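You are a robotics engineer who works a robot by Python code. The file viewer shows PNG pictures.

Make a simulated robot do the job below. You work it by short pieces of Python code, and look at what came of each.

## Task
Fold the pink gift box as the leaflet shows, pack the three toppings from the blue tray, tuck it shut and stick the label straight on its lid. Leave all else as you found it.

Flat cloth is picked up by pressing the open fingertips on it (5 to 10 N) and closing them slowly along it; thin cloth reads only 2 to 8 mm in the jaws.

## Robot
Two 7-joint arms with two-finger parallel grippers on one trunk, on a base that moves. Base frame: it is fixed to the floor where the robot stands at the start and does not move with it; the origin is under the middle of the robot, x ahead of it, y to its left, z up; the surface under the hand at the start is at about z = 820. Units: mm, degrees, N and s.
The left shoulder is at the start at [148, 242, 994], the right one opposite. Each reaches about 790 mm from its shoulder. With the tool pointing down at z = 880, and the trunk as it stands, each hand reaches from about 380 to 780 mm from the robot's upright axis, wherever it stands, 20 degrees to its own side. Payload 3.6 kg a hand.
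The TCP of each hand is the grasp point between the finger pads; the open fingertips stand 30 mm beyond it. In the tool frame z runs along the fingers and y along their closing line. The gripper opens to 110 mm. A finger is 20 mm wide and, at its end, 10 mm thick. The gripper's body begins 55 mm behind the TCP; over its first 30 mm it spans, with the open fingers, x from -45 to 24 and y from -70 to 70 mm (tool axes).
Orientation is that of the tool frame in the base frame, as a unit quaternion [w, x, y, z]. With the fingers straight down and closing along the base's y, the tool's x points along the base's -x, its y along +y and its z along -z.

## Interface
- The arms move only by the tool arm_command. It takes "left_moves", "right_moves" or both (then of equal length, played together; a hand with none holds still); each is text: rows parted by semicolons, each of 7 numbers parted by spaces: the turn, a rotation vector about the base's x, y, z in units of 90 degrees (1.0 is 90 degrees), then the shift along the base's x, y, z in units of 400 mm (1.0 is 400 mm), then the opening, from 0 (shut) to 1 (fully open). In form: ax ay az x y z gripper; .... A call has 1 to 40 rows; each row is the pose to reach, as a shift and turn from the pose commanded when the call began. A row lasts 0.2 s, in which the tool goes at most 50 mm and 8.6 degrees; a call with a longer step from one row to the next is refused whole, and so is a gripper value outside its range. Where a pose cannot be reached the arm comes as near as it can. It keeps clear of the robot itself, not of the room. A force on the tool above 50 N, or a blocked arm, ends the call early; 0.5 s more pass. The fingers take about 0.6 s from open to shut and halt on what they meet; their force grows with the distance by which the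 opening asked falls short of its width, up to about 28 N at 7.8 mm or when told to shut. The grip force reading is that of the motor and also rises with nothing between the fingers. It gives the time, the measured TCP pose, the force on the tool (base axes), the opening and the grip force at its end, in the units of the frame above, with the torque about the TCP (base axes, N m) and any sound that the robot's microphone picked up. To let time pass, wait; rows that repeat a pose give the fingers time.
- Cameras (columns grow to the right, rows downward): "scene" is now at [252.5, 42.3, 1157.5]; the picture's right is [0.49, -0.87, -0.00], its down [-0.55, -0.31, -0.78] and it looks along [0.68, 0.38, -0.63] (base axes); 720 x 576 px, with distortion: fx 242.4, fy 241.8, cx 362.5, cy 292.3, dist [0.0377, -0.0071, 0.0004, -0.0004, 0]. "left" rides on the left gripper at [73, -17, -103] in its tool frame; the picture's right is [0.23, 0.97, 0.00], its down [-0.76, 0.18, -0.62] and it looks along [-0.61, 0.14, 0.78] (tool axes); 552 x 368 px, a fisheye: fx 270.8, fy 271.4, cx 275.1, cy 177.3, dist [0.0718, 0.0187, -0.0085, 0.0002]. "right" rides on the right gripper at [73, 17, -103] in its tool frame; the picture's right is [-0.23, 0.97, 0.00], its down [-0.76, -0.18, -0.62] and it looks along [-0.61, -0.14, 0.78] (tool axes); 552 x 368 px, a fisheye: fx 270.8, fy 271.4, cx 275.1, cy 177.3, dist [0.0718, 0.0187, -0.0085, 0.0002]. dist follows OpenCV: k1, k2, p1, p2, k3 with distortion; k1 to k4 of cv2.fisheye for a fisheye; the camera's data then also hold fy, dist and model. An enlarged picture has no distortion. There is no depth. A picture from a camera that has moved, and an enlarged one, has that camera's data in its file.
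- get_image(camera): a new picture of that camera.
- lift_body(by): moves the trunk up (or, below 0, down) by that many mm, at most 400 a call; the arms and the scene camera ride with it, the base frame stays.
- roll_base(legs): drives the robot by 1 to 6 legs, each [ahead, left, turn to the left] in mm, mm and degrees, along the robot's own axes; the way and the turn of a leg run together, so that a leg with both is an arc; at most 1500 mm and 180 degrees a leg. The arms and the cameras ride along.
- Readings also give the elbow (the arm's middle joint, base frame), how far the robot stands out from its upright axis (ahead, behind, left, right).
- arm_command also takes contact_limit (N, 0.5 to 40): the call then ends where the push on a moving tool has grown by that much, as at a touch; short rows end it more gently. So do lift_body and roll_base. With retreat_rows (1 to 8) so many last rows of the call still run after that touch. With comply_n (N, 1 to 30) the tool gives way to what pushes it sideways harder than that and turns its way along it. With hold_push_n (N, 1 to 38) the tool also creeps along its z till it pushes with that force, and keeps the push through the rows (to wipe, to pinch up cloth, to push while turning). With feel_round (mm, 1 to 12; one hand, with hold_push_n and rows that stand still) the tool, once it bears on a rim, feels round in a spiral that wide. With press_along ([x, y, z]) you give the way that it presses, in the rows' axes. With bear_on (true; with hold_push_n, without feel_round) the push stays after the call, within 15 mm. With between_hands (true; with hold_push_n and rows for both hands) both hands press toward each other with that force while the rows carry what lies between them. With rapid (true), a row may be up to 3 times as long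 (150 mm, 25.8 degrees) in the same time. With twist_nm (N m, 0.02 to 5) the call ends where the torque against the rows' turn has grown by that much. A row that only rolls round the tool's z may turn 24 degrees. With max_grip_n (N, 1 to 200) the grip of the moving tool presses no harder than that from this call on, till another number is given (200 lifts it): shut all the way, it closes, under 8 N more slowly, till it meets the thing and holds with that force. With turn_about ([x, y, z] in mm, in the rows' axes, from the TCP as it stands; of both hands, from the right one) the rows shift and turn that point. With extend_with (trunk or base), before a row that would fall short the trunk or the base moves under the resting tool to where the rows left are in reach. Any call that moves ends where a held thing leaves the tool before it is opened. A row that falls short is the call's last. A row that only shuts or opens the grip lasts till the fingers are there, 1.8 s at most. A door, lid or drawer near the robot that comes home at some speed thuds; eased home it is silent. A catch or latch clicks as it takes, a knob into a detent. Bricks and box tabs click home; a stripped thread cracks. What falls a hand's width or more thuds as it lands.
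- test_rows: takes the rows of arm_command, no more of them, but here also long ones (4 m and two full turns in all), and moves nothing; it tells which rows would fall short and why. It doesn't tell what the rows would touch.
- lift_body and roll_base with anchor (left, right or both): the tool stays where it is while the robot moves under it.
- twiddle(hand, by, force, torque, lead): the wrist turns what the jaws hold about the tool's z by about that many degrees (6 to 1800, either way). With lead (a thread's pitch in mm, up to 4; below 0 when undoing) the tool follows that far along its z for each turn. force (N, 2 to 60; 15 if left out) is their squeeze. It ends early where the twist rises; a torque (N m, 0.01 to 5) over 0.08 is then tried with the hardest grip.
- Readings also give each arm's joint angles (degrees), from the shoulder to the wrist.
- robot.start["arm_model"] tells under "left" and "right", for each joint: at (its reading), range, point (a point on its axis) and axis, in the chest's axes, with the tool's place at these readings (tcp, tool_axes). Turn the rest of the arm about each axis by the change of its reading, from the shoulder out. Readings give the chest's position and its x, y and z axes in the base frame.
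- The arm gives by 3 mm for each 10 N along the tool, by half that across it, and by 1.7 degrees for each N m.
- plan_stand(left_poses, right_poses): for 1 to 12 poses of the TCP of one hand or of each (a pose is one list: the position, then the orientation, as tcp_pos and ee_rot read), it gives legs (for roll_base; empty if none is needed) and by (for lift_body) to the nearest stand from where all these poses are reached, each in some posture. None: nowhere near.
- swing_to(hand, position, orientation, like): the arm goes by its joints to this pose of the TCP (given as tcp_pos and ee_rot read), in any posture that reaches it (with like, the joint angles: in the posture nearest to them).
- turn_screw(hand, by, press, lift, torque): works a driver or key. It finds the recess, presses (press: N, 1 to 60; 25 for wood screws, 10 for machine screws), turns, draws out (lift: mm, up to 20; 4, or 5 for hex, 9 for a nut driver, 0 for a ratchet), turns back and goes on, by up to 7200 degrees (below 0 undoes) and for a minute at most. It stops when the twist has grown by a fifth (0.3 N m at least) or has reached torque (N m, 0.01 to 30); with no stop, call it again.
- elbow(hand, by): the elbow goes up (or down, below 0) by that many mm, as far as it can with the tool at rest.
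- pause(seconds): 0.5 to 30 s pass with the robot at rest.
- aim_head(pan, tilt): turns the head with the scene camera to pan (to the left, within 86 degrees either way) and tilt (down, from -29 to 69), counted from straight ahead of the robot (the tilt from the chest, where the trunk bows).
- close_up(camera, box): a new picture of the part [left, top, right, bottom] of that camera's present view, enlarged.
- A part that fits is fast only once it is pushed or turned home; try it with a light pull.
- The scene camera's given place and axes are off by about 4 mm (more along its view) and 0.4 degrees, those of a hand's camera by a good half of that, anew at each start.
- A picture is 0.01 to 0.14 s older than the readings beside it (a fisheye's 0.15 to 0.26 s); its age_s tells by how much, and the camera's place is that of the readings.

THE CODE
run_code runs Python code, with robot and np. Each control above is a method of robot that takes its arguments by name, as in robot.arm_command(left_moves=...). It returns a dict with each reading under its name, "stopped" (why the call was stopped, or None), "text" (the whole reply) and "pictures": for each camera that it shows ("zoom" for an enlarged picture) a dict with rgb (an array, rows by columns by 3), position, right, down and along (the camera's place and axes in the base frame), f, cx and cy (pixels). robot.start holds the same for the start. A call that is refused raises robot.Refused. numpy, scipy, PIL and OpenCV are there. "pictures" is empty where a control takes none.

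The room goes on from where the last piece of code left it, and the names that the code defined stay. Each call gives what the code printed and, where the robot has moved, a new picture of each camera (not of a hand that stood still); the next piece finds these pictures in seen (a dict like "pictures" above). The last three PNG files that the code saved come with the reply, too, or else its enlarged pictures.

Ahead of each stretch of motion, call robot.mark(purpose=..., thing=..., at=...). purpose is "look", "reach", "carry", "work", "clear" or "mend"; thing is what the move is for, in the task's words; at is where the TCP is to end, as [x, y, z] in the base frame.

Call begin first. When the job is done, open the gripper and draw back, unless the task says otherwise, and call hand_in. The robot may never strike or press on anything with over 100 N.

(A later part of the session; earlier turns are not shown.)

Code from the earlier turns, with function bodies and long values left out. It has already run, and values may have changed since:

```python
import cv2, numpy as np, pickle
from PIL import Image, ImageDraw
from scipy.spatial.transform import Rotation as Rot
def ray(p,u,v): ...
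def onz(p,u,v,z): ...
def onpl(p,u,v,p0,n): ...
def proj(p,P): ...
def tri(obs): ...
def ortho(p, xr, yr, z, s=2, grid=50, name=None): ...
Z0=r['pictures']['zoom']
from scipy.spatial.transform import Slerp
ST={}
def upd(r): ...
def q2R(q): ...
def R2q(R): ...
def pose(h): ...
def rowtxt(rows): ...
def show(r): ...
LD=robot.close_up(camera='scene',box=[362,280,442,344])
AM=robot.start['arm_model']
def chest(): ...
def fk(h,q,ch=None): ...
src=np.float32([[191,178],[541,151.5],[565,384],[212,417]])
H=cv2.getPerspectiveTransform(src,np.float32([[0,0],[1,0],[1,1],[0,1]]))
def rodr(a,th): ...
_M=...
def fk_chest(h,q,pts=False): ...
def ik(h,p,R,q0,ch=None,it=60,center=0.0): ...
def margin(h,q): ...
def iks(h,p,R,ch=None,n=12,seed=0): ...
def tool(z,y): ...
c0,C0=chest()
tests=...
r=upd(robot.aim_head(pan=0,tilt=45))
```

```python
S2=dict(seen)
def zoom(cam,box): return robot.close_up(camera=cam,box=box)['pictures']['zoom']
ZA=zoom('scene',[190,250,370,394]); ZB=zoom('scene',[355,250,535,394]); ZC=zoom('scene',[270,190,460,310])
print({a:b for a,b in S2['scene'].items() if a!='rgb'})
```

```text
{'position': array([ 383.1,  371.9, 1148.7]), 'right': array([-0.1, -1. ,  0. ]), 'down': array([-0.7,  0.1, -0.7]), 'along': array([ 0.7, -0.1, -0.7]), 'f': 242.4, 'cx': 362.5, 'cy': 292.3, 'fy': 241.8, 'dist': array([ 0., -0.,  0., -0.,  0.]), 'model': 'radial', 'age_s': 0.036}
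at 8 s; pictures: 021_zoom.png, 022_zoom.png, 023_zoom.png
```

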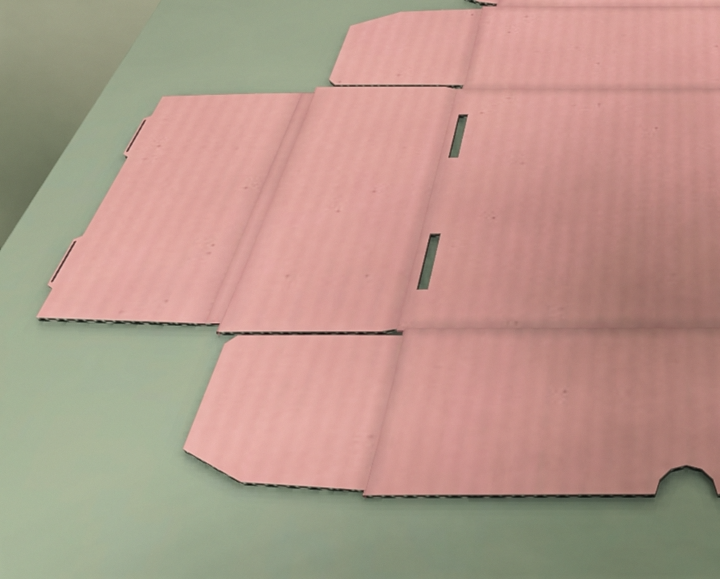

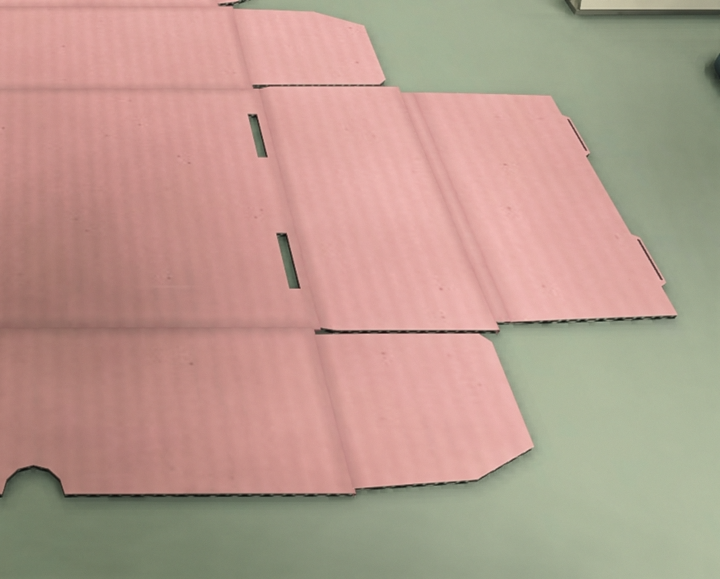

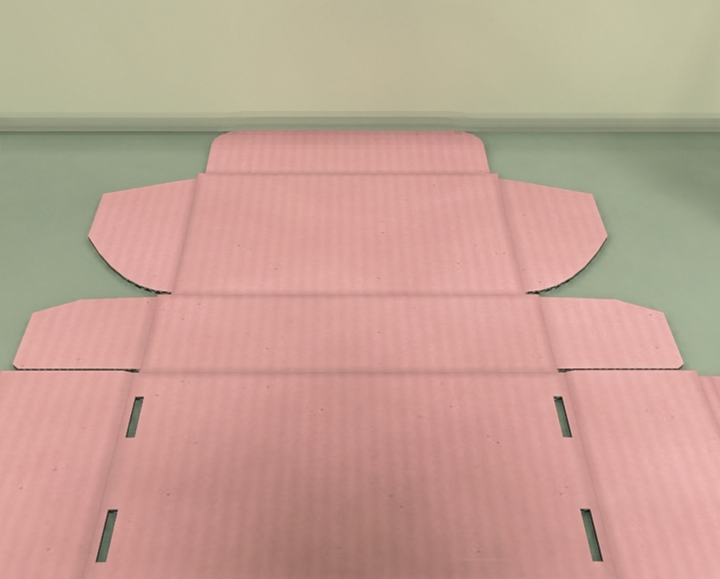

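```python
pts={'Rside near':((584,477),ZB,(677,315)),'Rside far':((663,367),ZB,(553,96)),'Rout near':((473,431),ZB,(499,329)),'Rout far':((571,325),ZB,(398,87)),
'RFear a':((420,476),ZB,(533,447)),'RFear b':((378,471),ZB,(482,478)),'F right':((316,443),ZB,(355,492)),'F left':((95,320),ZA,(362,494)),
'notchR':((205,382),ZB,(65,493)),'notchL':((183,369),ZA,(655,494)),'Lside near':((64,229),ZA,(37,317)),'Lside far':((175,179),ZA,(161,97)),
'LFear a':((61,282),ZA,(184,450)),'LFear b':((66,300),ZA,(243,483)),
'slotRn':((389,369),ZB,(289,289)),'slotRf':((473,305),ZB,(257,114)),'slotLn':((183,272),ZA,(417,289)),'slotLf':((273,226),ZA,(467,115)),
'Rwing far':((635,228),ZC,(594,194)),'Rwing near':((612,250),ZC,(607,236)),'Lwing far':((358,144),ZC,(102,193)),'Lwing near':((329,158),ZC,(88,236)),
'RBear':((592,293),ZC,(664,312)),'LBear':((266,180),ZC,(31,312)),'lidRfar':((585,199),ZC,(497,174)),'lidLfar':((420,150),ZC,(198,173))}
BO=np.array([697,335,820.]);BA=-8.0
def Rz(d): return Rot.from_euler('z',d,degrees=True).as_matrix()
def toB(P): return (np.array(P)-BO)@Rz(BA)
def W(p): return np.array(p,float)@Rz(BA).T+BO
for k,(a,Z,b) in pts.items():
    X,e=tri([(Z0,*a),(Z,*b)]); print('%-11s'%k,X,toB(X),round(e[0],1))
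```

```text
Rside near  [583.7  76.4 825.7] [ -76.2 -271.9    5.7] 1.3
Rside far   [717.5  56.8 826.3] [  59.  -272.6    6.3] 0.5
Rout near   [588.3 151.2 825.5] [ -82.  -197.1    5.5] 1.6
Rout far    [737.1 130.6 825.4] [  68.1 -196.8    5.4] 0.9
RFear a     [536.7 164.3 825.1] [-134.9 -191.4    5.1] 1.1
RFear b     [527.8 188.6 825.4] [-147.2 -168.5    5.4] 1.1
F right     [529.8 235.1 825.1] [-151.7 -122.2    5.1] 1.5
F left      [562.2 461.  824.7] [-151.   106.     4.7] 1.4
notchR      [544.2 336.6 824.7] [-151.5  -19.6    4.7] 1.2
notchL      [546.7 358.7 825.9] [-152.1    2.5    5.9] 1.4
Lside near  [661.2 600.6 822.8] [-72.5 258.    2.8] 0.8
Lside far   [799.4 582.6 822.3] [ 66.9 259.5   2.3] 1.1
LFear a     [588.7 526.5 825.4] [-133.9  174.5    5.4] 1.3
LFear b     [572.6 503.5 824.2] [-146.7  149.6    4.2] 1.0
slotRn      [619.3 229.  825.7] [ -62.1 -115.8    5.7] 1.0
slotRf      [727.5 208.5 824.8] [  47.8 -121.     4.8] 0.5
slotLn      [651. 446. 826.] [-61.  103.5   6. ] 1.0
slotLf      [759.  426.9 825.2] [48.6 99.6  5.2] 0.8
Rwing far   [922.5 124.6 826. ] [ 252.6 -177.     6. ] 0.1
Rwing near  [871.9 133.1 825.1] [ 201.3 -175.6    5.1] 0.1
Lwing far   [977.5 457.7 823.7] [260.7 160.6   3.7] 0.2
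Lwing near  [922.2 464.  825.1] [205.1 159.1   5.1] 0.8
RBear       [787.9 128.6 827. ] [ 118.7 -191.7    7. ] 0.8
LBear       [841.  492.1 825.8] [120.8 175.6   5.8] 0.3
lidRfar     [958.6 183.2 826.5] [ 280.2 -113.9    6.5] 0.1
lidLfar     [1007.5  391.7  818.2] [299.6  99.3  -1.8] 0.8
at 8 s; pictures: none, as the robot has not moved
```

```python
ZT=823
pp={'Rside near':(ZB,677,315),'Rside far':(ZB,553,96),'Rin near':(ZB,497,321),'Rin far':(ZB,402,92),'Rout near':(ZB,499,329),'Rout far':(ZB,398,87),'RFear a':(ZB,533,447),'RFear b':(ZB,482,478),'RFear c':(ZB,492,340),'RFear root':(ZB,316,334),'RFear root2':(ZB,355,488),'F right':(ZB,355,492),'F left':(ZA,362,494),
'notchR':(ZB,65,493),'notchL':(ZA,655,494),'Lside near':(ZA,37,317),'Lside far':(ZA,161,97),'Lout near':(ZA,217,330),'Lout far':(ZA,316,87),'LFear a':(ZA,184,450),'LFear b':(ZA,243,483),'LFear c':(ZA,223,343),'LFear root':(ZA,403,335),
'slotRn':(ZB,289,289),'slotRn2':(ZB,300,288),'slotRn3':(ZB,276,233),'slotRf':(ZB,257,114),'slotLn':(ZA,417,289),'slotLn2':(ZA,428,289),'slotLf':(ZA,467,115),
'Rwing far':(ZC,594,194),'Rwing near':(ZC,607,236),'Lwing far':(ZC,102,193),'Lwing near':(ZC,88,236),'RBear':(ZC,664,312),'LBear':(ZC,31,312),'lidRfar':(ZC,497,174),'lidLfar':(ZC,198,173),'tuck end':(ZC,348,131),'tuck R':(ZC,489,172),'tuck L':(ZC,206,172),'lid hinge':(ZC,348,295),'back hinge':(ZC,348,373),'front hinge':(ZB,100,328),'wingroot R':(ZC,527,293),'wingroot L':(ZC,171,293)}
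P={k:onz(*v,ZT) for k,v in pp.items()}
d=(P['Lside near']+P['Lside far']+P['F left'])-(P['Rside near']+P['Rside far']+P['F right']);BA=np.degrees(np.arctan2(-d[0],d[1]))
BO=(P['Lout near']+P['Lout far']+P['Rout near']+P['Rout far'])/4;BO[2]=820
print(BA,BO)
for k in P: print('%-12s'%k,toB(P[k]))
def orthoB(p,ur,vr,w,s=2,grid=20,name=None):
    us=np.arange(ur[1],ur[0],-1/s); vs=np.arange(vr[1],vr[0],-1/s)
    U,V=np.meshgrid(us,vs,indexing='ij')
    uv=proj(p,W(np.stack([U.ravel(),V.ravel(),np.full(U.size,w)],1))).reshape(U.shape+(2,)).astype(np.float32)
    I=Image.fromarray(cv2.remap(np.ascontiguousarray(p['rgb']),uv[...,0],uv[...,1],cv2.INTER_CUBIC));D=ImageDraw.Draw(I)
    for x in range(int(np.ceil(ur[0]/grid)*grid),int(ur[1])+1,grid):
        r=(ur[1]-x)*s; D.text((0,r-5),str(x),fill=(0,0,255))
        for y in range(int(np.ceil(vr[0]/grid)*grid),int(vr[1])+1,grid):
            c=(vr[1]-y)*s; D.line([c-2,r,c+2,r],fill=(0,0,255));D.line([c,r-2,c,r+2],fill=(0,0,255))
    for y in range(int(np.ceil(vr[0]/grid)*grid),int(vr[1])+1,grid): D.text(((vr[1]-y)*s-8,0),str(y),fill=(0,0,255))
    if name: I.save(name)
    return I
ZD=zoom('scene',[190,170,540,450])
orthoB(ZD,(-240,420),(-320,340),3,s=1.6,name='o1.png')
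a=zoom('right',[350,80,450,160]); a.keys()
Image.fromarray(a['rgb']).save('o2.png')
a=zoom('left',[120,80,220,180]);Image.fromarray(a['rgb']).save('o3.png')
```

```text
-8.230405477331535 [690.6 327.8 820. ]
Rside near   [ -69.4 -265.4    3. ]
Rside far    [  68.5 -266.6    3. ]
Rin near     [ -72.2 -190.4    3. ]
Rin far      [  71.8 -190.3    3. ]
Rout near    [ -76.2 -189.9    3. ]
Rout far     [  75.7 -189.3    3. ]
RFear a      [-129.  -184.5    3. ]
RFear b      [-141.2 -161.7    3. ]
RFear c      [ -81.6 -185.3    3. ]
RFear root   [ -78.5 -115.1    3. ]
RFear root2  [-145.  -115.3    3. ]
F right      [-146.5 -114.9    3. ]
F left       [-146.8  114.2    3. ]
notchR       [-146.6  -12.     3. ]
notchL       [-147.    10.4    3. ]
Lside near   [-69.3 265.4   3. ]
Lside far    [ 68.7 266.8   3. ]
Lout near    [-76.  189.4   3. ]
Lout far     [ 76.5 189.8   3. ]
LFear a      [-129.5  183.4    3. ]
LFear b      [-142.5  157.7    3. ]
LFear c      [-82.3 184.9   3. ]
LFear root   [-78.6 113.5   3. ]
slotRn       [ -55.6 -108.5    3. ]
slotRn2      [ -55.1 -113.2    3. ]
slotRn3      [ -24.3 -108.6    3. ]
slotRf       [  55.  -113.2    3. ]
slotLn       [-55.1 112.4   3. ]
slotLn2      [-55.2 107.7   3. ]
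slotLf       [ 54.6 108.5   3. ]
Rwing far    [ 264.1 -169.5    3. ]
Rwing near   [ 210.8 -167.9    3. ]
Lwing far    [266.2 170.    3. ]
Lwing near   [211.5 168.8   3. ]
RBear        [ 128.9 -185.     3. ]
LBear        [129.6 185.9   3. ]
lidRfar      [ 292.1 -105.8    3. ]
lidLfar      [293.9 106.9   3. ]
tuck end     [358.3   0.1   3. ]
tuck R       [ 295.  -100.4    3. ]
tuck L       [295.4 101.4   3. ]
lid hinge    [146.1   0.1   3. ]
back hinge   [74.1  0.2  3. ]
front hinge  [-75.4 -28.    3. ]
wingroot R   [ 148.  -107.4    3. ]
wingroot L   [148.4 106.4   3. ]
at 8 s; pictures: o1.png, o2.png, o3.png
```

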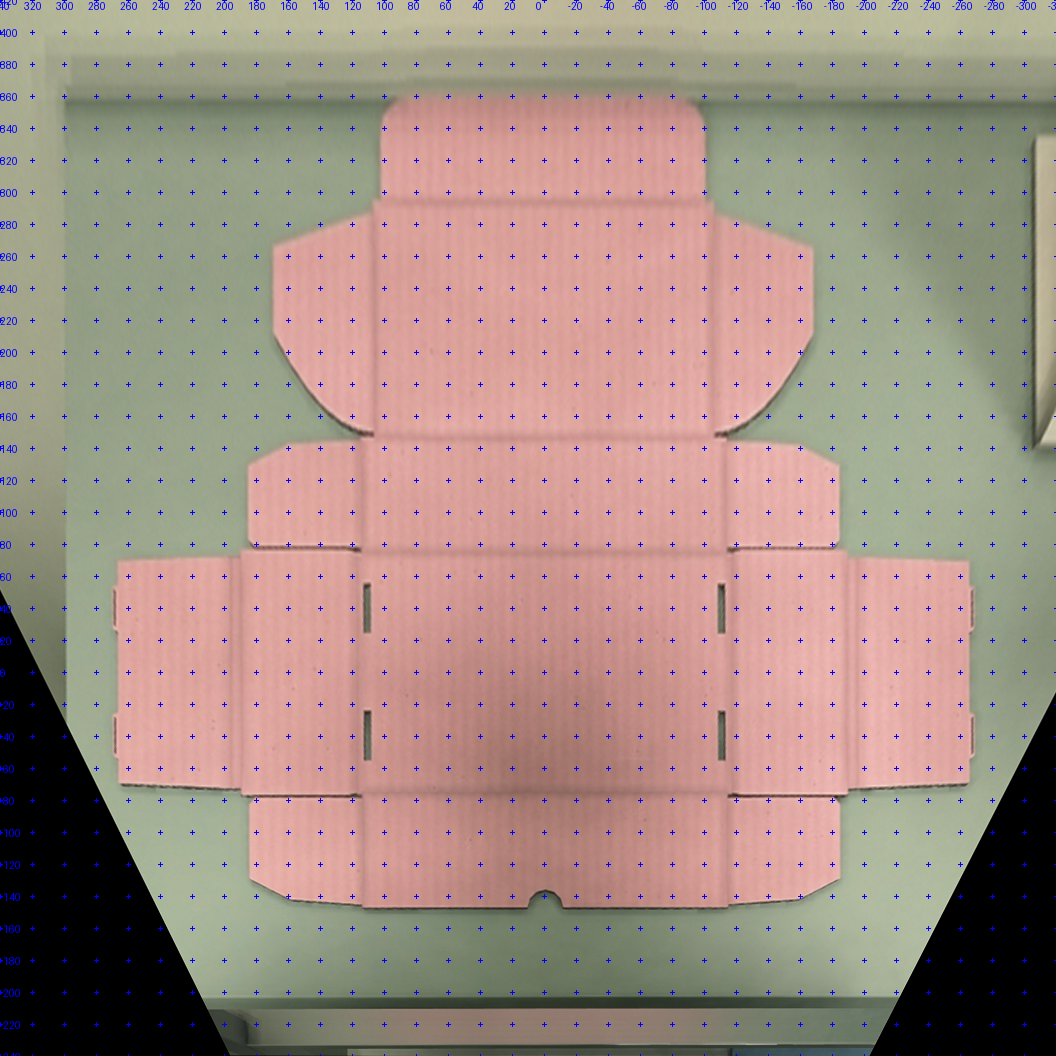

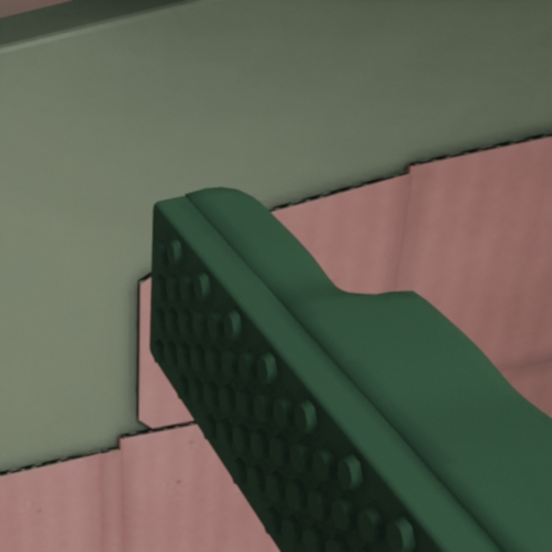

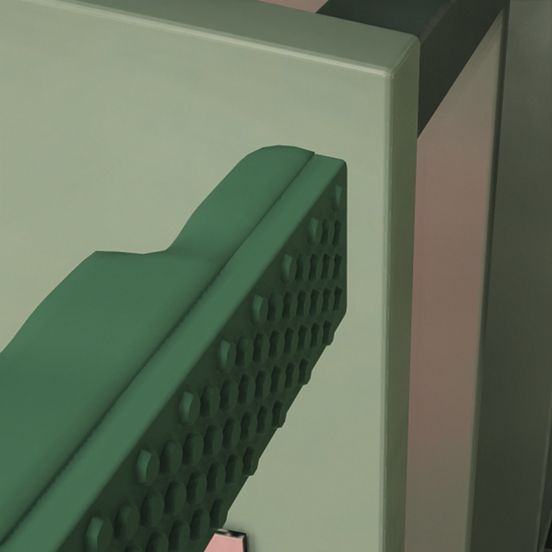

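```python
from scipy.interpolate import PchipInterpolator
from scipy.spatial.transform import RotationSpline
CMD={}
def sync(h=None):
    for k in ([h] if h else ('left','right')):
        p,R=pose(k); CMD[k]=(p,R.as_matrix(),min(1,ST[k+'_opening']/110))
sync()
def RB(R): return Rz(BA)@R
def TB(z,y): return RB(tool(z,y))
def ang(Ra,Rb): return np.degrees(np.linalg.norm(Rot.from_matrix(Rb@Ra.T).as_rotvec()))
def mkpath(h,wps,step=40,astep=7.5,n=None,ease=True,lin=False):
    pts=[CMD[h]]
    for w in wps:
        p,R,g=w; pts.append((pts[-1][0] if p is None else np.array(p,float),pts[-1][1] if R is None else R,pts[-1][2] if g is None else g))
    d=[max(np.linalg.norm(b[0]-a[0])/step,ang(a[1],b[1])/astep,abs(b[2]-a[2])/0.34,0.05) for a,b in zip(pts,pts[1:])]
    s=np.r_[0,np.cumsum(d)]
    Pp=np.array([a[0] for a in pts]);G=np.array([a[2] for a in pts])
    fp=(lambda t:np.stack([np.interp(t,s,Pp[:,i]) for i in range(3)],1)) if lin else PchipInterpolator(s,Pp)
    fr=Slerp(s,Rot.from_matrix(np.array([a[1] for a in pts])))
    N=n or max(1,int(np.ceil(s[-1])))
    while True:
        x=(np.arange(N)+1)/N
        if ease and N>=4: x=0.65*x+0.35*(3*x**2-2*x**3)
        t=np.clip(x*s[-1],0,s[-1]); P=fp(t);Rs=fr(t).as_matrix();g=np.interp(t,s,G)
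        out=list(zip(P,Rs,g));al=[CMD[h]]+out
        if all(np.linalg.norm(b[0]-a[0])<49 and ang(a[1],b[1])<8.5 for a,b in zip(al,al[1:])): return out
        N+=1
def torows(h,path):
    p0,R0,_=CMD[h]
    return rowtxt([np.r_[Rot.from_matrix(R@R0.T).as_rotvec()/(np.pi/2),(p-p0)/400,np.clip(g,0,1)] for p,R,g in path])
def simq(h,path,q0=None,verbose=True):
    q=np.array(q0 if q0 is not None else ST[h+'_joint angles'],float);worst=0;mm=999;jump=0
    for p,R,g in path:
        q1,ep,er,P=ik(h,p,R,q,it=25,center=0.05);worst=max(worst,ep+er);mm=min(mm,margin(h,q1));jump=max(jump,np.abs(q1-q).max());q=q1
    if verbose: print(h,'sim: err %.1f minmargin %.0f jump %.0f'%(worst,mm,jump),q.round(),'elbow',toB(P[3]).round())
    return q
def brief(r):
    print('t',r.get('time_s'),'stopped:',r.get('stopped'))
    for h in('left','right'):
        p,R=pose(h);F=np.array(ST[h+'_force'])@Rz(BA);T=np.array(ST[h+'_ft_torque'])@Rz(BA)
        print(' ',h,'B',toB(p),'cmdB',toB(CMD[h][0]),'rotErr %.1f'%ang(R.as_matrix(),CMD[h][1]),'F',F,'T',np.round(T*1000),'op',ST[h+'_opening'],'gf',ST[h+'_gripper_force'],'q',np.round(ST[h+'_joint angles']).astype(int).tolist())
    known=('time_s','left_','right_','trunk travel','robot x','stands out','chest ','head pan')
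    for l in r['text'].split('\n'):
        if not l.startswith(known): print('  >>',l)
def plan(L=None,R=None,**k):
    ps={h:mkpath(h,w,**k) for h,w in(('left',L),('right',R)) if w}
    if len(ps)==2:
        k=dict(k)
        while len(ps['left'])!=len(ps['right']):
            k['n']=max(len(p) for p in ps.values()); ps={h:mkpath(h,w,**k) for h,w in(('left',L),('right',R))}
    return ps
def test(ps):
    for h in ps: simq(h,ps[h])
    r=robot.test_rows(**{h+'_moves':torows(h,ps[h]) for h in ps}); print(len(list(ps.values())[0]),'rows:',r['text'])
def run(ps,hold=0,quiet=False,**kw):
    ps={h:list(p)+[p[-1]]*hold for h,p in ps.items()}
    r=upd(robot.arm_command(**{h+'_moves':torows(h,ps[h]) for h in ps},**kw))
    for h in ps:
        if r.get('stopped') or 'hold_push_n' in kw or 'comply_n' in kw:
            p,R=pose(h);CMD[h]=(p,R.as_matrix(),ps[h][-1][2])
        else: CMD[h]=ps[h][-1]
    if not quiet: brief(r)
    return r
def go(L=None,R=None,step=40,astep=7.5,n=None,lin=False,ease=True,**kw):
    return run(plan(L,R,step=step,astep=astep,n=n,lin=lin,ease=ease),**kw)
def sd(x): return np.sin(np.radians(x))
def cd(x): return np.cos(np.radians(x))
def tcp_for(pB,R,off): return W(pB)-R@np.array(off,float)
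# left: outer finger is the -y one
RL1=TB([sd(4),0,-cd(4)],[1,0,0]); RR1=TB([0,sd(32),-cd(32)],[-1,0,0])
pL=tcp_for([-157,40,22],RL1,[0,-55,30]); pR=tcp_for([0,-35,22],RR1,[0,0,30])
ps=plan(L=[(pL+[0,40,70],RL1,1),(pL,RL1,1)],R=[(pR+[0,-50,70],RR1,0.55),(pR,RR1,0.55)])
test(ps)
for h,p,R in(('left',pL,RL1),('right',pR,RR1)):
    for m,q,e in iks(h,p,R,n=30)[:30:4]: print(h,round(m),q.round(),toB(e).round())
```

```text
left sim: err 74.2 minmargin 0 jump 10 [ -51.  147.   85.  116.  133. -102.   35.] elbow [-157.  387.  258.]
right sim: err 66.8 minmargin 0 jump 8 [ 117.   35.  -91.  100.  -91.   74. -172.] elbow [-152. -398.  201.]
16 rows: left hand would fall short: row 13, 14, 15, 16 (row 13: joint 2 at its end (1 is at the shoulder); short by 21.0 mm and 7.0 degrees; another posture of the arm reaches the last pose; with extend_with the robot looks for a place from which the rows are in reach)
right hand would fall short: row 2, 3, 4, 5, 6, 7, 8, 9, 10, 11, 12, 13, 14, 15, 16 (row 2: joint 1, 7 at its end (1 is at the shoulder); short by 9.0 mm and 2.0 degrees; another posture of the arm reaches the last pose; with extend_with the robot looks for a place from which the rows are in reach)
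left 29 [ 126.   22.  -92.  115.  134. -107.   37.] [-130.  329.  250.]
left 20 [ 103.   18.  -68.  115.  144. -144.   62.] [-118.  311.  143.]
right 44 [ 103.   34.  -73.   99. -107.   89.  128.] [-149. -391.  143.]
right 41 [  93.   30.  -59.   99.  123. -101.    6.] [-148. -376.  102.]
right 35 [114.  35. -88.  99. 129. -77.  -7.] [-151. -398.  189.]
right 1 [-52. 146.  73.  99. 138. -62. -18.] [-157. -391.  248.]
at 8 s; pictures: scene
```

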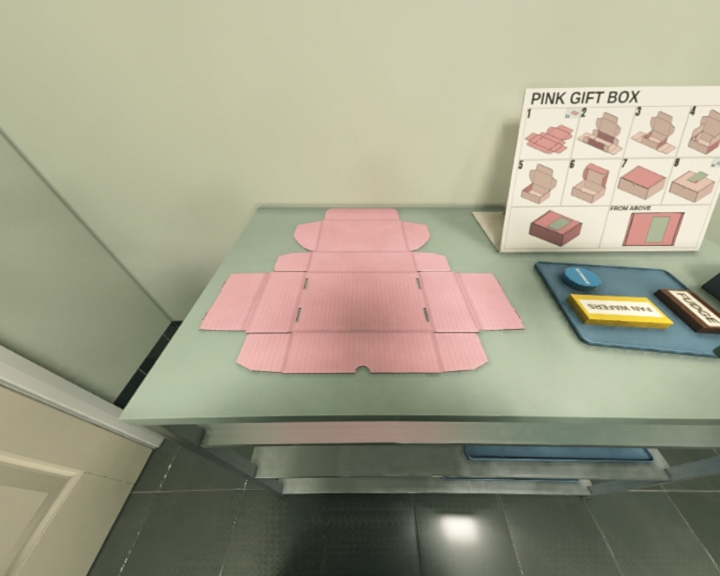

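```python
def swing(h,p,R,like=None):
    k={} if like is None else dict(like=[float(x) for x in like])
    r=upd(robot.swing_to(hand=h,position=[float(x) for x in p],orientation=R2q(Rot.from_matrix(R)),**k))
    if r.get('stopped'): sync(h)
    else: CMD[h]=(np.array(p,float),R,CMD[h][2])
    brief(r);return r
def mark(purpose,thing,at): robot.mark(purpose=purpose,thing=thing,at=[round(float(x),1) for x in at])
mark('reach','pink gift box (base, to hold it down)',pR)
swing('right',pR+RB(np.array([0,-40,90.])),RR1,like=[105,35,-78,102,126,-88,0])
mark('reach','pink gift box (front wall)',pL)
swing('left',pL+RB(np.array([0,30,70.])),RL1,like=[126,25,-92,118,134,-107,37])
```

```text
t 13.4 stopped: None
  left B [-232.3  379.3  152.4] cmdB [-232.3  379.1  152.5] rotErr 0.1 F [-1.  -0.2  0.4] T [-27. -24.  20.] op 109.9 gf 0.1 q [50, 139, -15, 134, 162, -91, 46]
  right B [  1.3 -91.1 137.4] cmdB [  0.  -90.9 137.4] rotErr 0.3 F [-0.8  0.8 -0.2] T [20.  3.  0.] op 110.1 gf 0.1 q [110, 37, -66, 97, 139, -102, 4]
t 17.7 stopped: None
  left B [-104.4   70.1  126.4] cmdB [-104.2   70.   125.8] rotErr 0.1 F [ 0.6 -0.3  0.4] T [-23.  17.   0.] op 109.9 gf 0.1 q [135, 27, -90, 114, 146, -112, 34]
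  right B [  1.7 -91.2 137.5] cmdB [  0.  -90.9 137.4] rotErr 0.1 F [0.2 0.1 0. ] T [-20.  -3.  10.] op 110.1 gf 0.0 q [110, 37, -66, 97, 139, -102, 5]
at 18 s; pictures: scene, right, left
```

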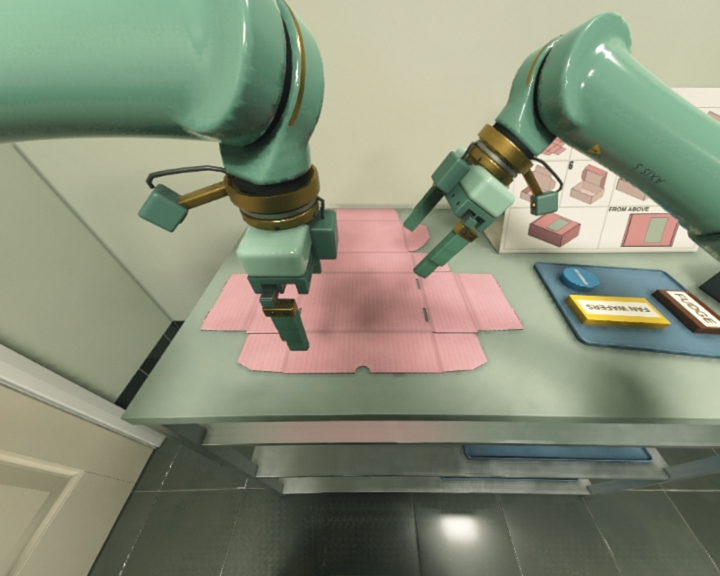

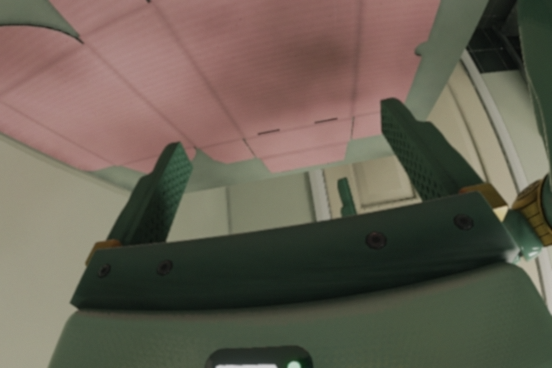

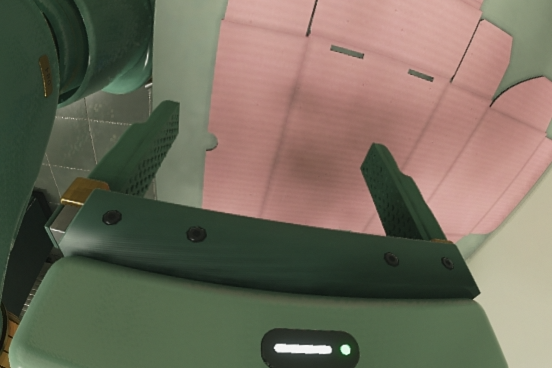

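```python
TH=3.0   # height of the blank's top face over w=0
def H4(axis,p,deg):
    R=rodr(np.array(axis,float),np.radians(deg));M=np.eye(4);M[:3,:3]=R;M[:3,3]=np.array(p)-R@np.array(p);return M
A0=dict(F=0,B=0,FL=0,FR=0,BL=0,BR=0,SL=0,SR=0,TL=0,TR=0,IL=0,IR=0,lid=0,WL=0,WR=0,tuck=0)
def boxmodel(A):
    a=dict(A0);a.update(A);z=TH;out={}
    def add(n,M,pts): out[n]=(np.c_[np.array(pts,float),np.full(len(pts),z),np.ones(len(pts))]@M.T)[:,:3]
    I=np.eye(4);add('base',I,[(-75,-117.5),(75,-117.5),(75,117.5),(-75,117.5)])
    F=H4([0,1,0],[-75,0,z],a['F']);B=H4([0,-1,0],[75,0,z],a['B']);Ld=B@H4([0,-1,0],[147,0,z],a['lid']);Tk=Ld@H4([0,-1,0],[294,0,z],a['tuck'])
    add('F',F,[(-75,-114.5),(-147,-114.5),(-147,-11),(-136,0),(-147,11),(-147,114.5),(-75,114.5)]);add('B',B,[(75,-114.5),(147,-114.5),(147,114.5),(75,114.5)])
    add('lid',Ld,[(147,-106),(294,-106),(294,106),(147,106)]);add('tuck',Tk,[(294,-101),(343,-101),(359,-85),(359,85),(343,101),(294,101)])
    for s,n in((1,'L'),(-1,'R')):
        for M,f,k in((F,-1,'F'),(B,1,'B')):
            add(k+n,M@H4([s,0,0],[0,s*114.5,z],a[k+n]),[(f*78.5,s*114.5),(f*78.5,s*181),(f*82,s*185),(f*129,s*185),(f*142,s*160),(f*145,s*114.5)])
        S=H4([s,0,0],[0,s*117.5,z],a['S'+n]);T=S@H4([s,0,0],[0,s*189.5,z],a['T'+n]);In=T@H4([s,0,0],[0,s*196,z],a['I'+n])
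        add('S'+n,S,[(-76,s*117.5),(-76,s*189.5),(76,s*189.5),(76,s*117.5)]);add('I'+n,In,[(-72,s*196),(-69,s*266),(69,s*266),(72,s*196)])
        add('W'+n,Ld@H4([s,0,0],[0,s*106,z],a['W'+n]),[(148,s*106),(151,s*120),(168,s*141),(211,s*169),(265,s*169),(287,s*106)])
        for f in(1,-1): add('slot%s%d'%(n,f),I,[(f*24.5,s*108.3),(f*55,s*108.3),(f*55,s*113),(f*24.5,s*113)])
    return out
def fingers(h):
    p,R=pose(h);R=R.as_matrix();o=ST[h+'_opening']/2;out=[]
    for s in(1,-1): out.append(np.array([p+R@[x,s*o,z] for x,z in((-10,-40),(-10,30),(10,30),(10,-40))]))
    return out
def overlay(p,A={},name=None,sc=2,fing=True,only=None):
    I=Image.fromarray(p['rgb']).resize((p['rgb'].shape[1]*sc,p['rgb'].shape[0]*sc),Image.BICUBIC);D=ImageDraw.Draw(I)
    def poly(Pw,col):
        Q=np.vstack([np.linspace(a,b,8) for a,b in zip(Pw,np.roll(Pw,-1,0))])
        ok=((Q-p['position'])@p['along'])>5
        uv=(proj(p,Q)+0.5)*sc-0.5
        for i in range(len(Q)-1):
            if ok[i] and ok[i+1] and np.abs(uv[i:i+2]).max()<5000: D.line([tuple(uv[i]),tuple(uv[i+1])],fill=col)
    for k,Pb in boxmodel(A).items():
        if only is None or k in only: poly(W(Pb),(0,0,255))
    if fing:
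        for h in('left','right'):
            for f in fingers(h): poly(f,(255,255,0))
    if name: I.save(name)
    return I
S3=dict(seen)
overlay(S3['left'],name='o1.png');overlay(S3['right'],name='o2.png');overlay(zoom('scene',[230,190,490,398]),name='o3.png',sc=1)
```

```text
at 18 s; pictures: o1.png, o2.png, o3.png
```

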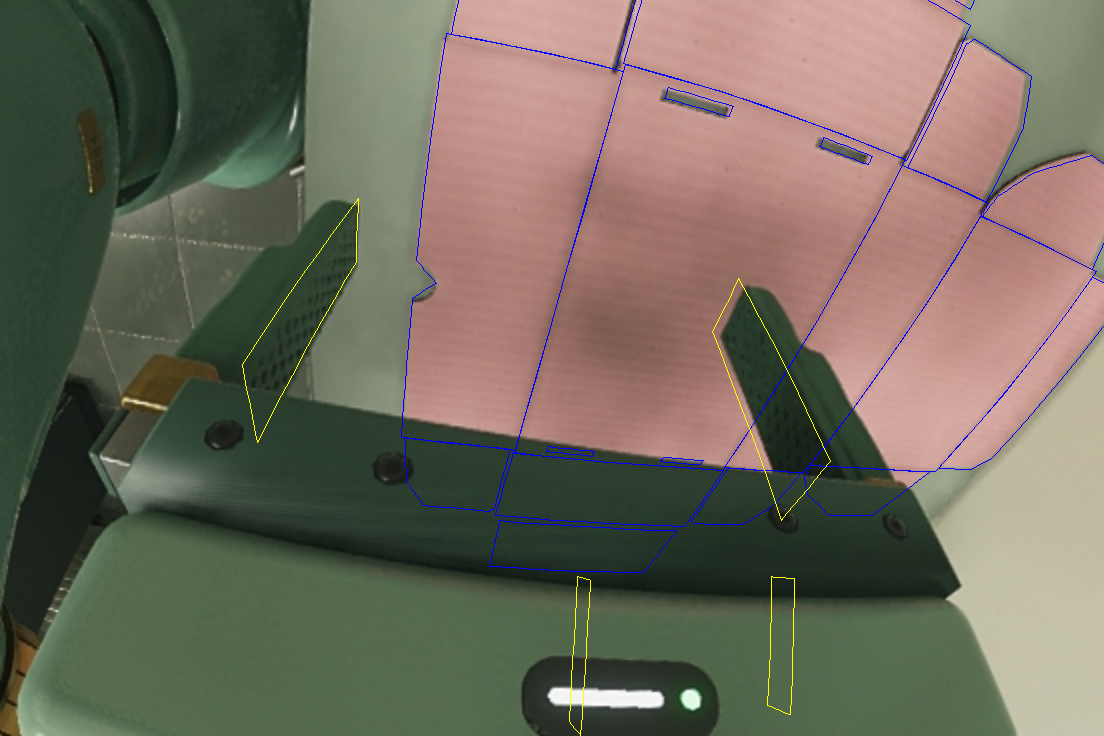

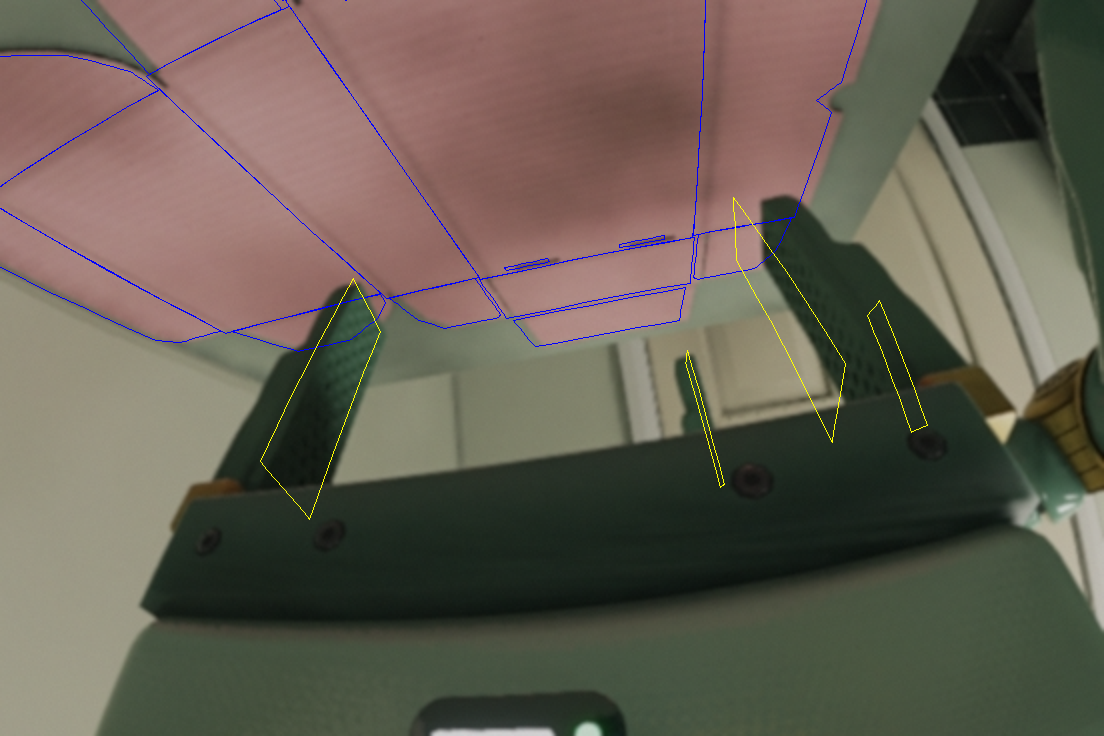

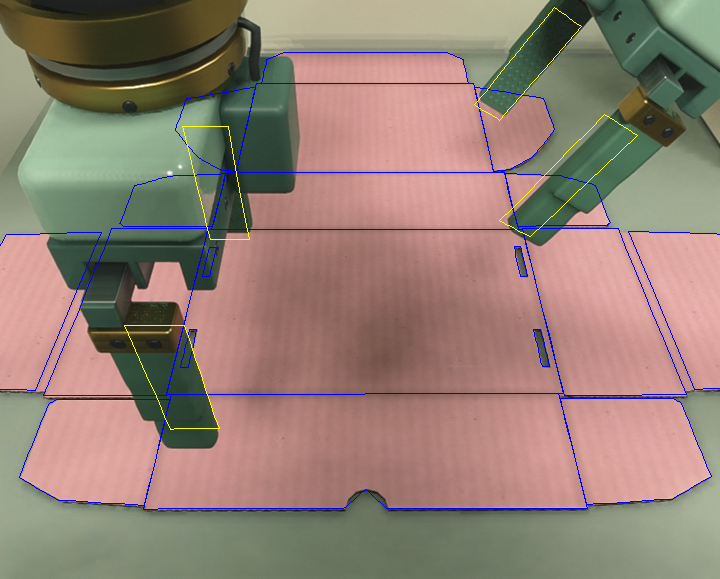

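```python
def pt(h,off):
    p,R=pose(h);return toB(p+R.as_matrix()@np.array(off,float))
pL=tcp_for([-154,40,9],RL1,[0,-55,30]); pR=tcp_for([0,-35,14],RR1,[0,0,30])
mark('reach','pink gift box (base and front wall)',pL)
go(L=[(pL,RL1,1)],R=[(pR,RR1,0.55)],step=25)
mark('work','pink gift box (hold the base down)',pR-[0,0,6])
r=go(R=[(None,None,None)],n=4,hold_push_n=18,press_along=[0,0,-1],bear_on=True)
print(pt('right',[10,0,30]))
mark('reach','pink gift box (front wall)',pL-[0,0,9])
r=go(L=[(pL-[0,0,14],None,None)],step=2,ease=False,contact_limit=2)
print(pt('left',[0,-55,30]))
```

```text
t 19.2 stopped: None
  left B [-100.5   40.9   43.1] cmdB [-101.2   40.    42.8] rotErr 0.1 F [ 0.5 -0.2  0.1] T [-18. -13.  10.] op 109.9 gf 0.0 q [124, 22, -93, 115, 131, -105, 36]
  right B [  1.2 -52.4  38.8] cmdB [  0.  -50.9  39.4] rotErr 0.2 F [-0.1 -0.4 -0.4] T [-16.  38. -40.] op 59.8 gf 0.0 q [98, 32, -68, 99, 123, -93, 1]
  >> left joints allow a turn about the tool's z of: [240.0, -180.0]
  >> right joints allow a turn about the tool's z of: [210.0, -210.0]
t 20.1 stopped: None
  left B [-102.9   39.4   42.7] cmdB [-101.2   40.    42.8] rotErr 0.1 F [ 0.   0.  -0.6] T [ 41.  -4. -10.] op 109.9 gf 0.1 q [124, 22, -93, 115, 131, -105, 36]
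  right B [  2.4 -52.4  33.8] cmdB [  2.4 -52.4  33.8] rotErr 0.0 F [ 1.8 -1.1 18. ] T [148.  21.  40.] op 59.8 gf 0.2 q [96, 33, -68, 99, 122, -92, 0]
  >> right joints allow a turn about the tool's z of: [220.0, -210.0]
[  2.4 -44.6   3.1]
t 21.9 stopped: stopped in row 6 (left hand): the force on the tool changed by as much as was asked; the commanded pose now lies on the row's line, as far along as the tool got
  left B [-101.2   40.3   34.8] cmdB [-101.2   40.3   34.8] rotErr 0.0 F [-0.3  1.   1.2] T [ -4.  30. -10.] op 109.9 gf 0.0 q [123, 22, -94, 115, 129, -104, 36]
  right B [  2.3 -52.4  33.8] cmdB [  2.4 -52.4  33.8] rotErr 0.1 F [ 2.8  0.1 16.7] T [117.  27. -10.] op 59.8 gf 0.0 q [96, 33, -68, 99, 122, -92, 0]
  >> left joints allow a turn about the tool's z of: [240.0, -190.0]
  >> stopped in row 6 (left hand): the force on the tool changed by as much as was asked; the commanded pose now lies on the row's line, as far along as the tool got
[-153.9   40.3    1. ]
at 22 s; pictures: scene, right, left
```

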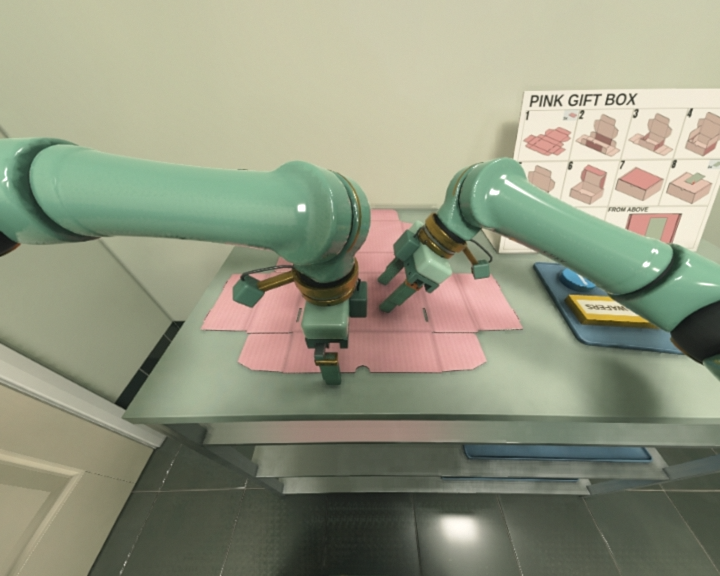

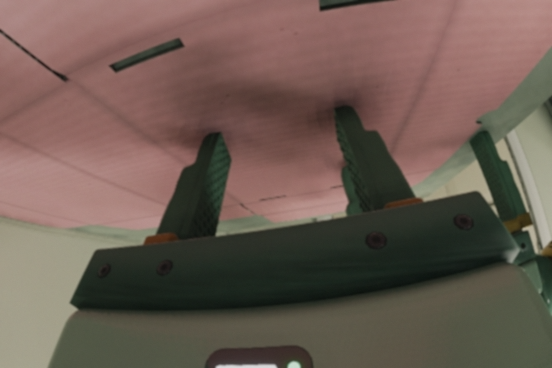

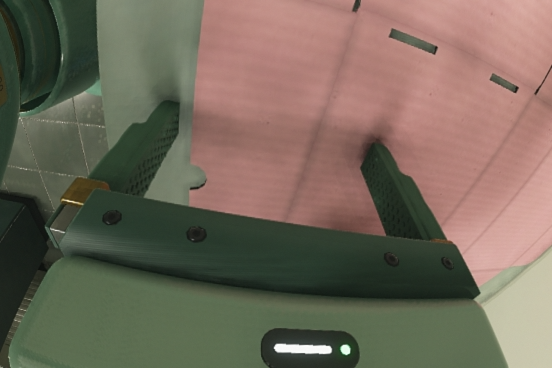

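```python
def dB(h,d): return CMD[h][0]+RB(np.array(d,float))
mark('work','pink gift box (front wall)',dB('left',[9,0,0]))
r=go(L=[(dB('left',[12,0,0.15]),None,None)],step=1.5,ease=False,contact_limit=4)
print(pt('left',[0,-55,30]))
a=zoom('left',[130,70,250,190])
```

```text
t 24.1 stopped: stopped in row 8 (left hand): the force on the tool changed by as much as was asked; the commanded pose now lies on the row's line, as far along as the tool got
  left B [-94.1  40.1  35.7] cmdB [-94.1  40.1  35.7] rotErr 0.0 F [ 0.1  0.4 -0.1] T [23. 54. 30.] op 109.9 gf 0.0 q [123, 22, -94, 114, 129, -104, 35]
  right B [  2.3 -52.4  33.8] cmdB [  2.4 -52.4  33.8] rotErr 0.1 F [ 2.3  0.1 17.4] T [116.  37.  20.] op 59.8 gf 0.1 q [96, 33, -68, 99, 122, -92, 0]
  >> left joints allow a turn about the tool's z of: [240.0, -190.0]
  >> stopped in row 8 (left hand): the force on the tool changed by as much as was asked; the commanded pose now lies on the row's line, as far along as the tool got
[-146.8   40.     1.9]
at 24 s; pictures: scene, left, 038_zoom.png
```

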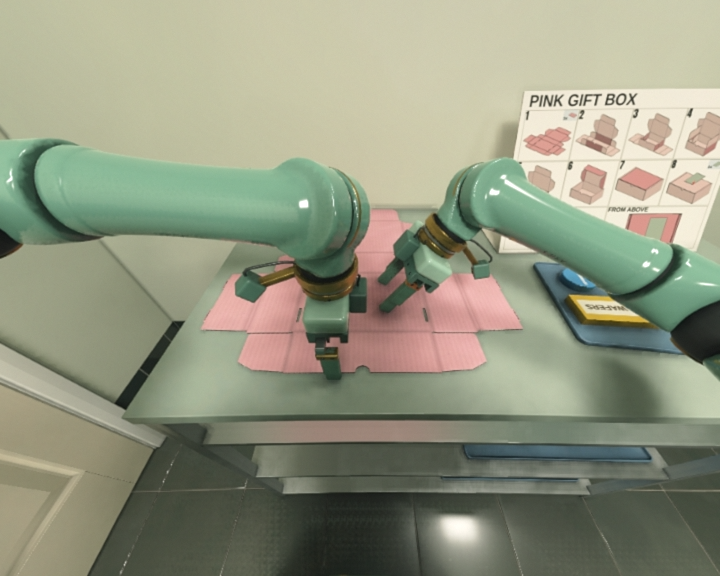

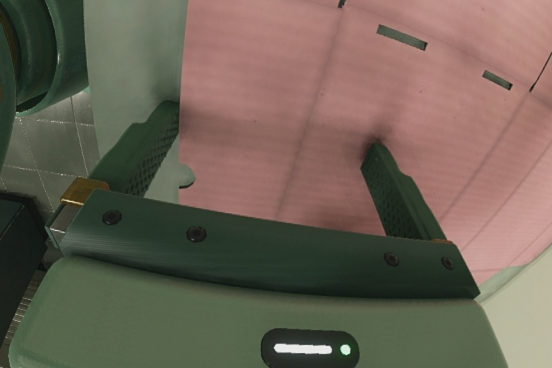

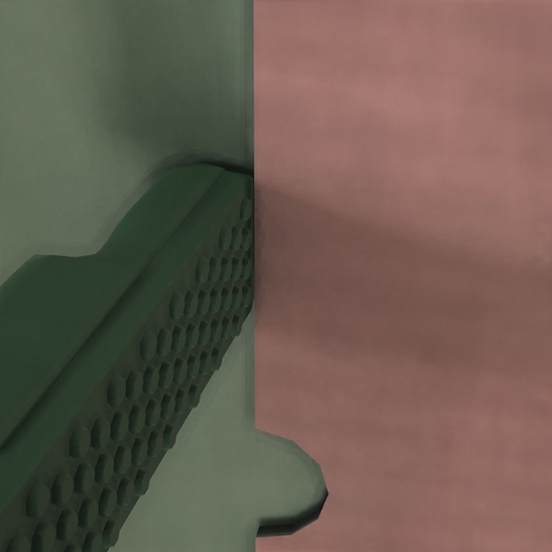

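```python
def arcF(th,r,v=40,dw=-1.2): return [-75-r*cd(th),v,3+dw+r*sd(th)]
wps=[(tcp_for([-145.3,40,1.4],RL1,[0,-55,30]),RL1,1)]
path=[wps[0],wps[0]]+[(tcp_for(arcF(t,70.3-0.02*t),RL1,[0,-55,30]),RL1,1) for t in(2,5,9,14,19,24,30)]
mark('work','pink gift box (fold the front wall up)',path[-1][0])
r=run({'left':path})
print(pt('left',[0,-55,30]))
```

```text
t 26.8 stopped: None
  left B [-82.5  40.2  69. ] cmdB [-82.6  40.   70.4] rotErr 0.1 F [ 0.4 -0.9  0.2] T [-13.  18. -30.] op 109.9 gf 0.0 q [127, 21, -92, 110, 135, -107, 32]
  right B [  2.3 -52.4  33.8] cmdB [  2.4 -52.4  33.8] rotErr 0.1 F [ 1.8 -1.2 18.2] T [163.  -7.  30.] op 59.8 gf 0.2 q [96, 33, -68, 99, 122, -92, 0]
  >> left joints allow a turn about the tool's z of: [240.0, -190.0]
[-135.3   40.3   35.3]
at 27 s; pictures: scene, left
```

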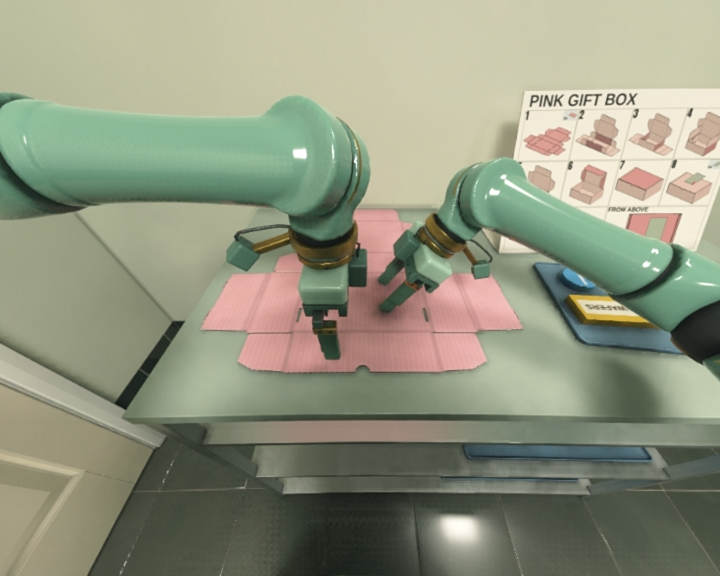

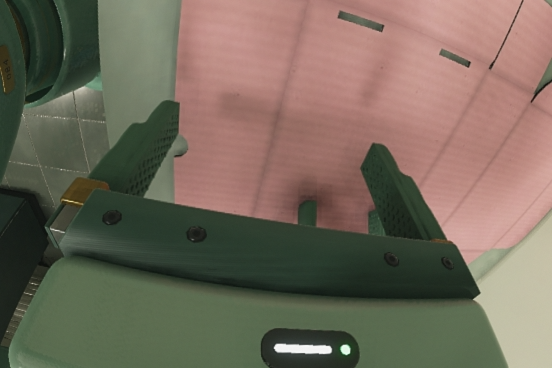

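```python
S4=dict(seen)
a=zoom('scene',[230,310,370,400]);overlay(a,name='o1.png',sc=1)
a=zoom('right',[440,90,550,200]);overlay(a,name='o2.png',sc=1)
a=zoom('left',[130,70,250,190]);overlay(a,name='o3.png',sc=1)
```

```text
at 27 s; pictures: o1.png, o2.png, o3.png
```

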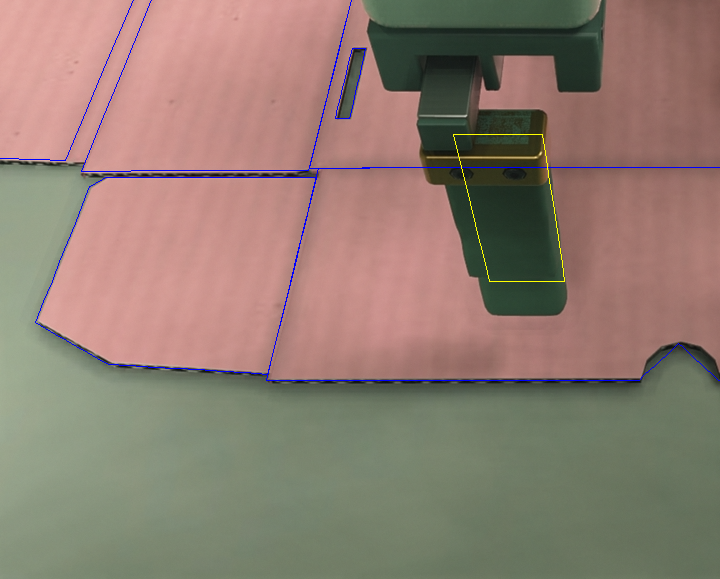

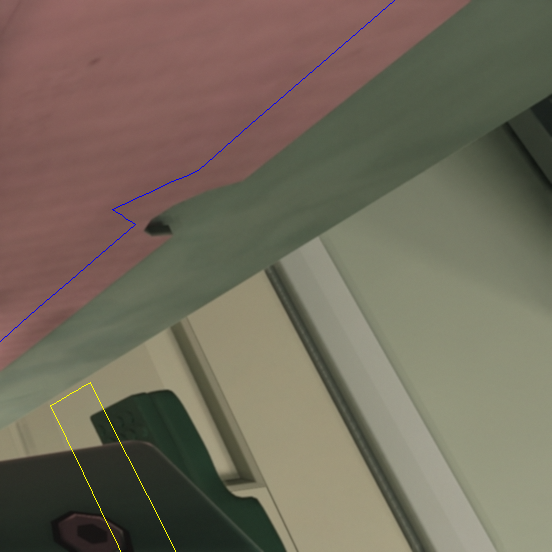

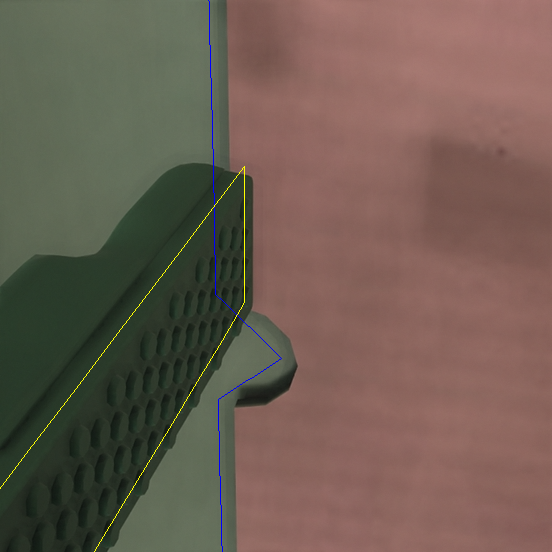

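```python
def Fb(h): return np.array(ST[h+'_force'])@Rz(BA)
OFFL=[0,-55,30]
def tipgo(h,pB,R,off,g=None,hold=2,**k):
    p=tcp_for(pB,R,off); r=run({h:[(p,R,CMD[h][2] if g is None else g)]},hold=hold,quiet=True,**k)
    print('cmd',np.array(pB,float),'got',pt(h,off),'FL',Fb('left'),'FR',Fb('right'),r['stopped'] or '');return r
mark('mend','pink gift box (front wall)',tcp_for([-145,40,1],RL1,OFFL))
go(L=[(tcp_for([-149,40,20],RL1,OFFL),RL1,1),(tcp_for([-150,40,1.5],RL1,OFFL),RL1,1)],step=10,quiet=True)
print(pt('left',OFFL),Fb('left'))
tipgo('left',[-146,40,0.9],RL1,OFFL)
tipgo('left',[-144.5,40,0.9],RL1,OFFL)
```

```text
[-150.4   38.8    0.8] [0.1 0.4 3.1]
cmd [-146.    40.     0.9] got [-147.5   40.3   -0. ] FL [-3.8  1.2  2.7] FR [ 4.2  0.5 17.2] 
cmd [-144.5   40.     0.9] got [-147.2   40.3   -0.2] FL [-5.5  1.8  2.3] FR [ 3.6 -0.8 17.4]
at 30 s; pictures: scene, left
```

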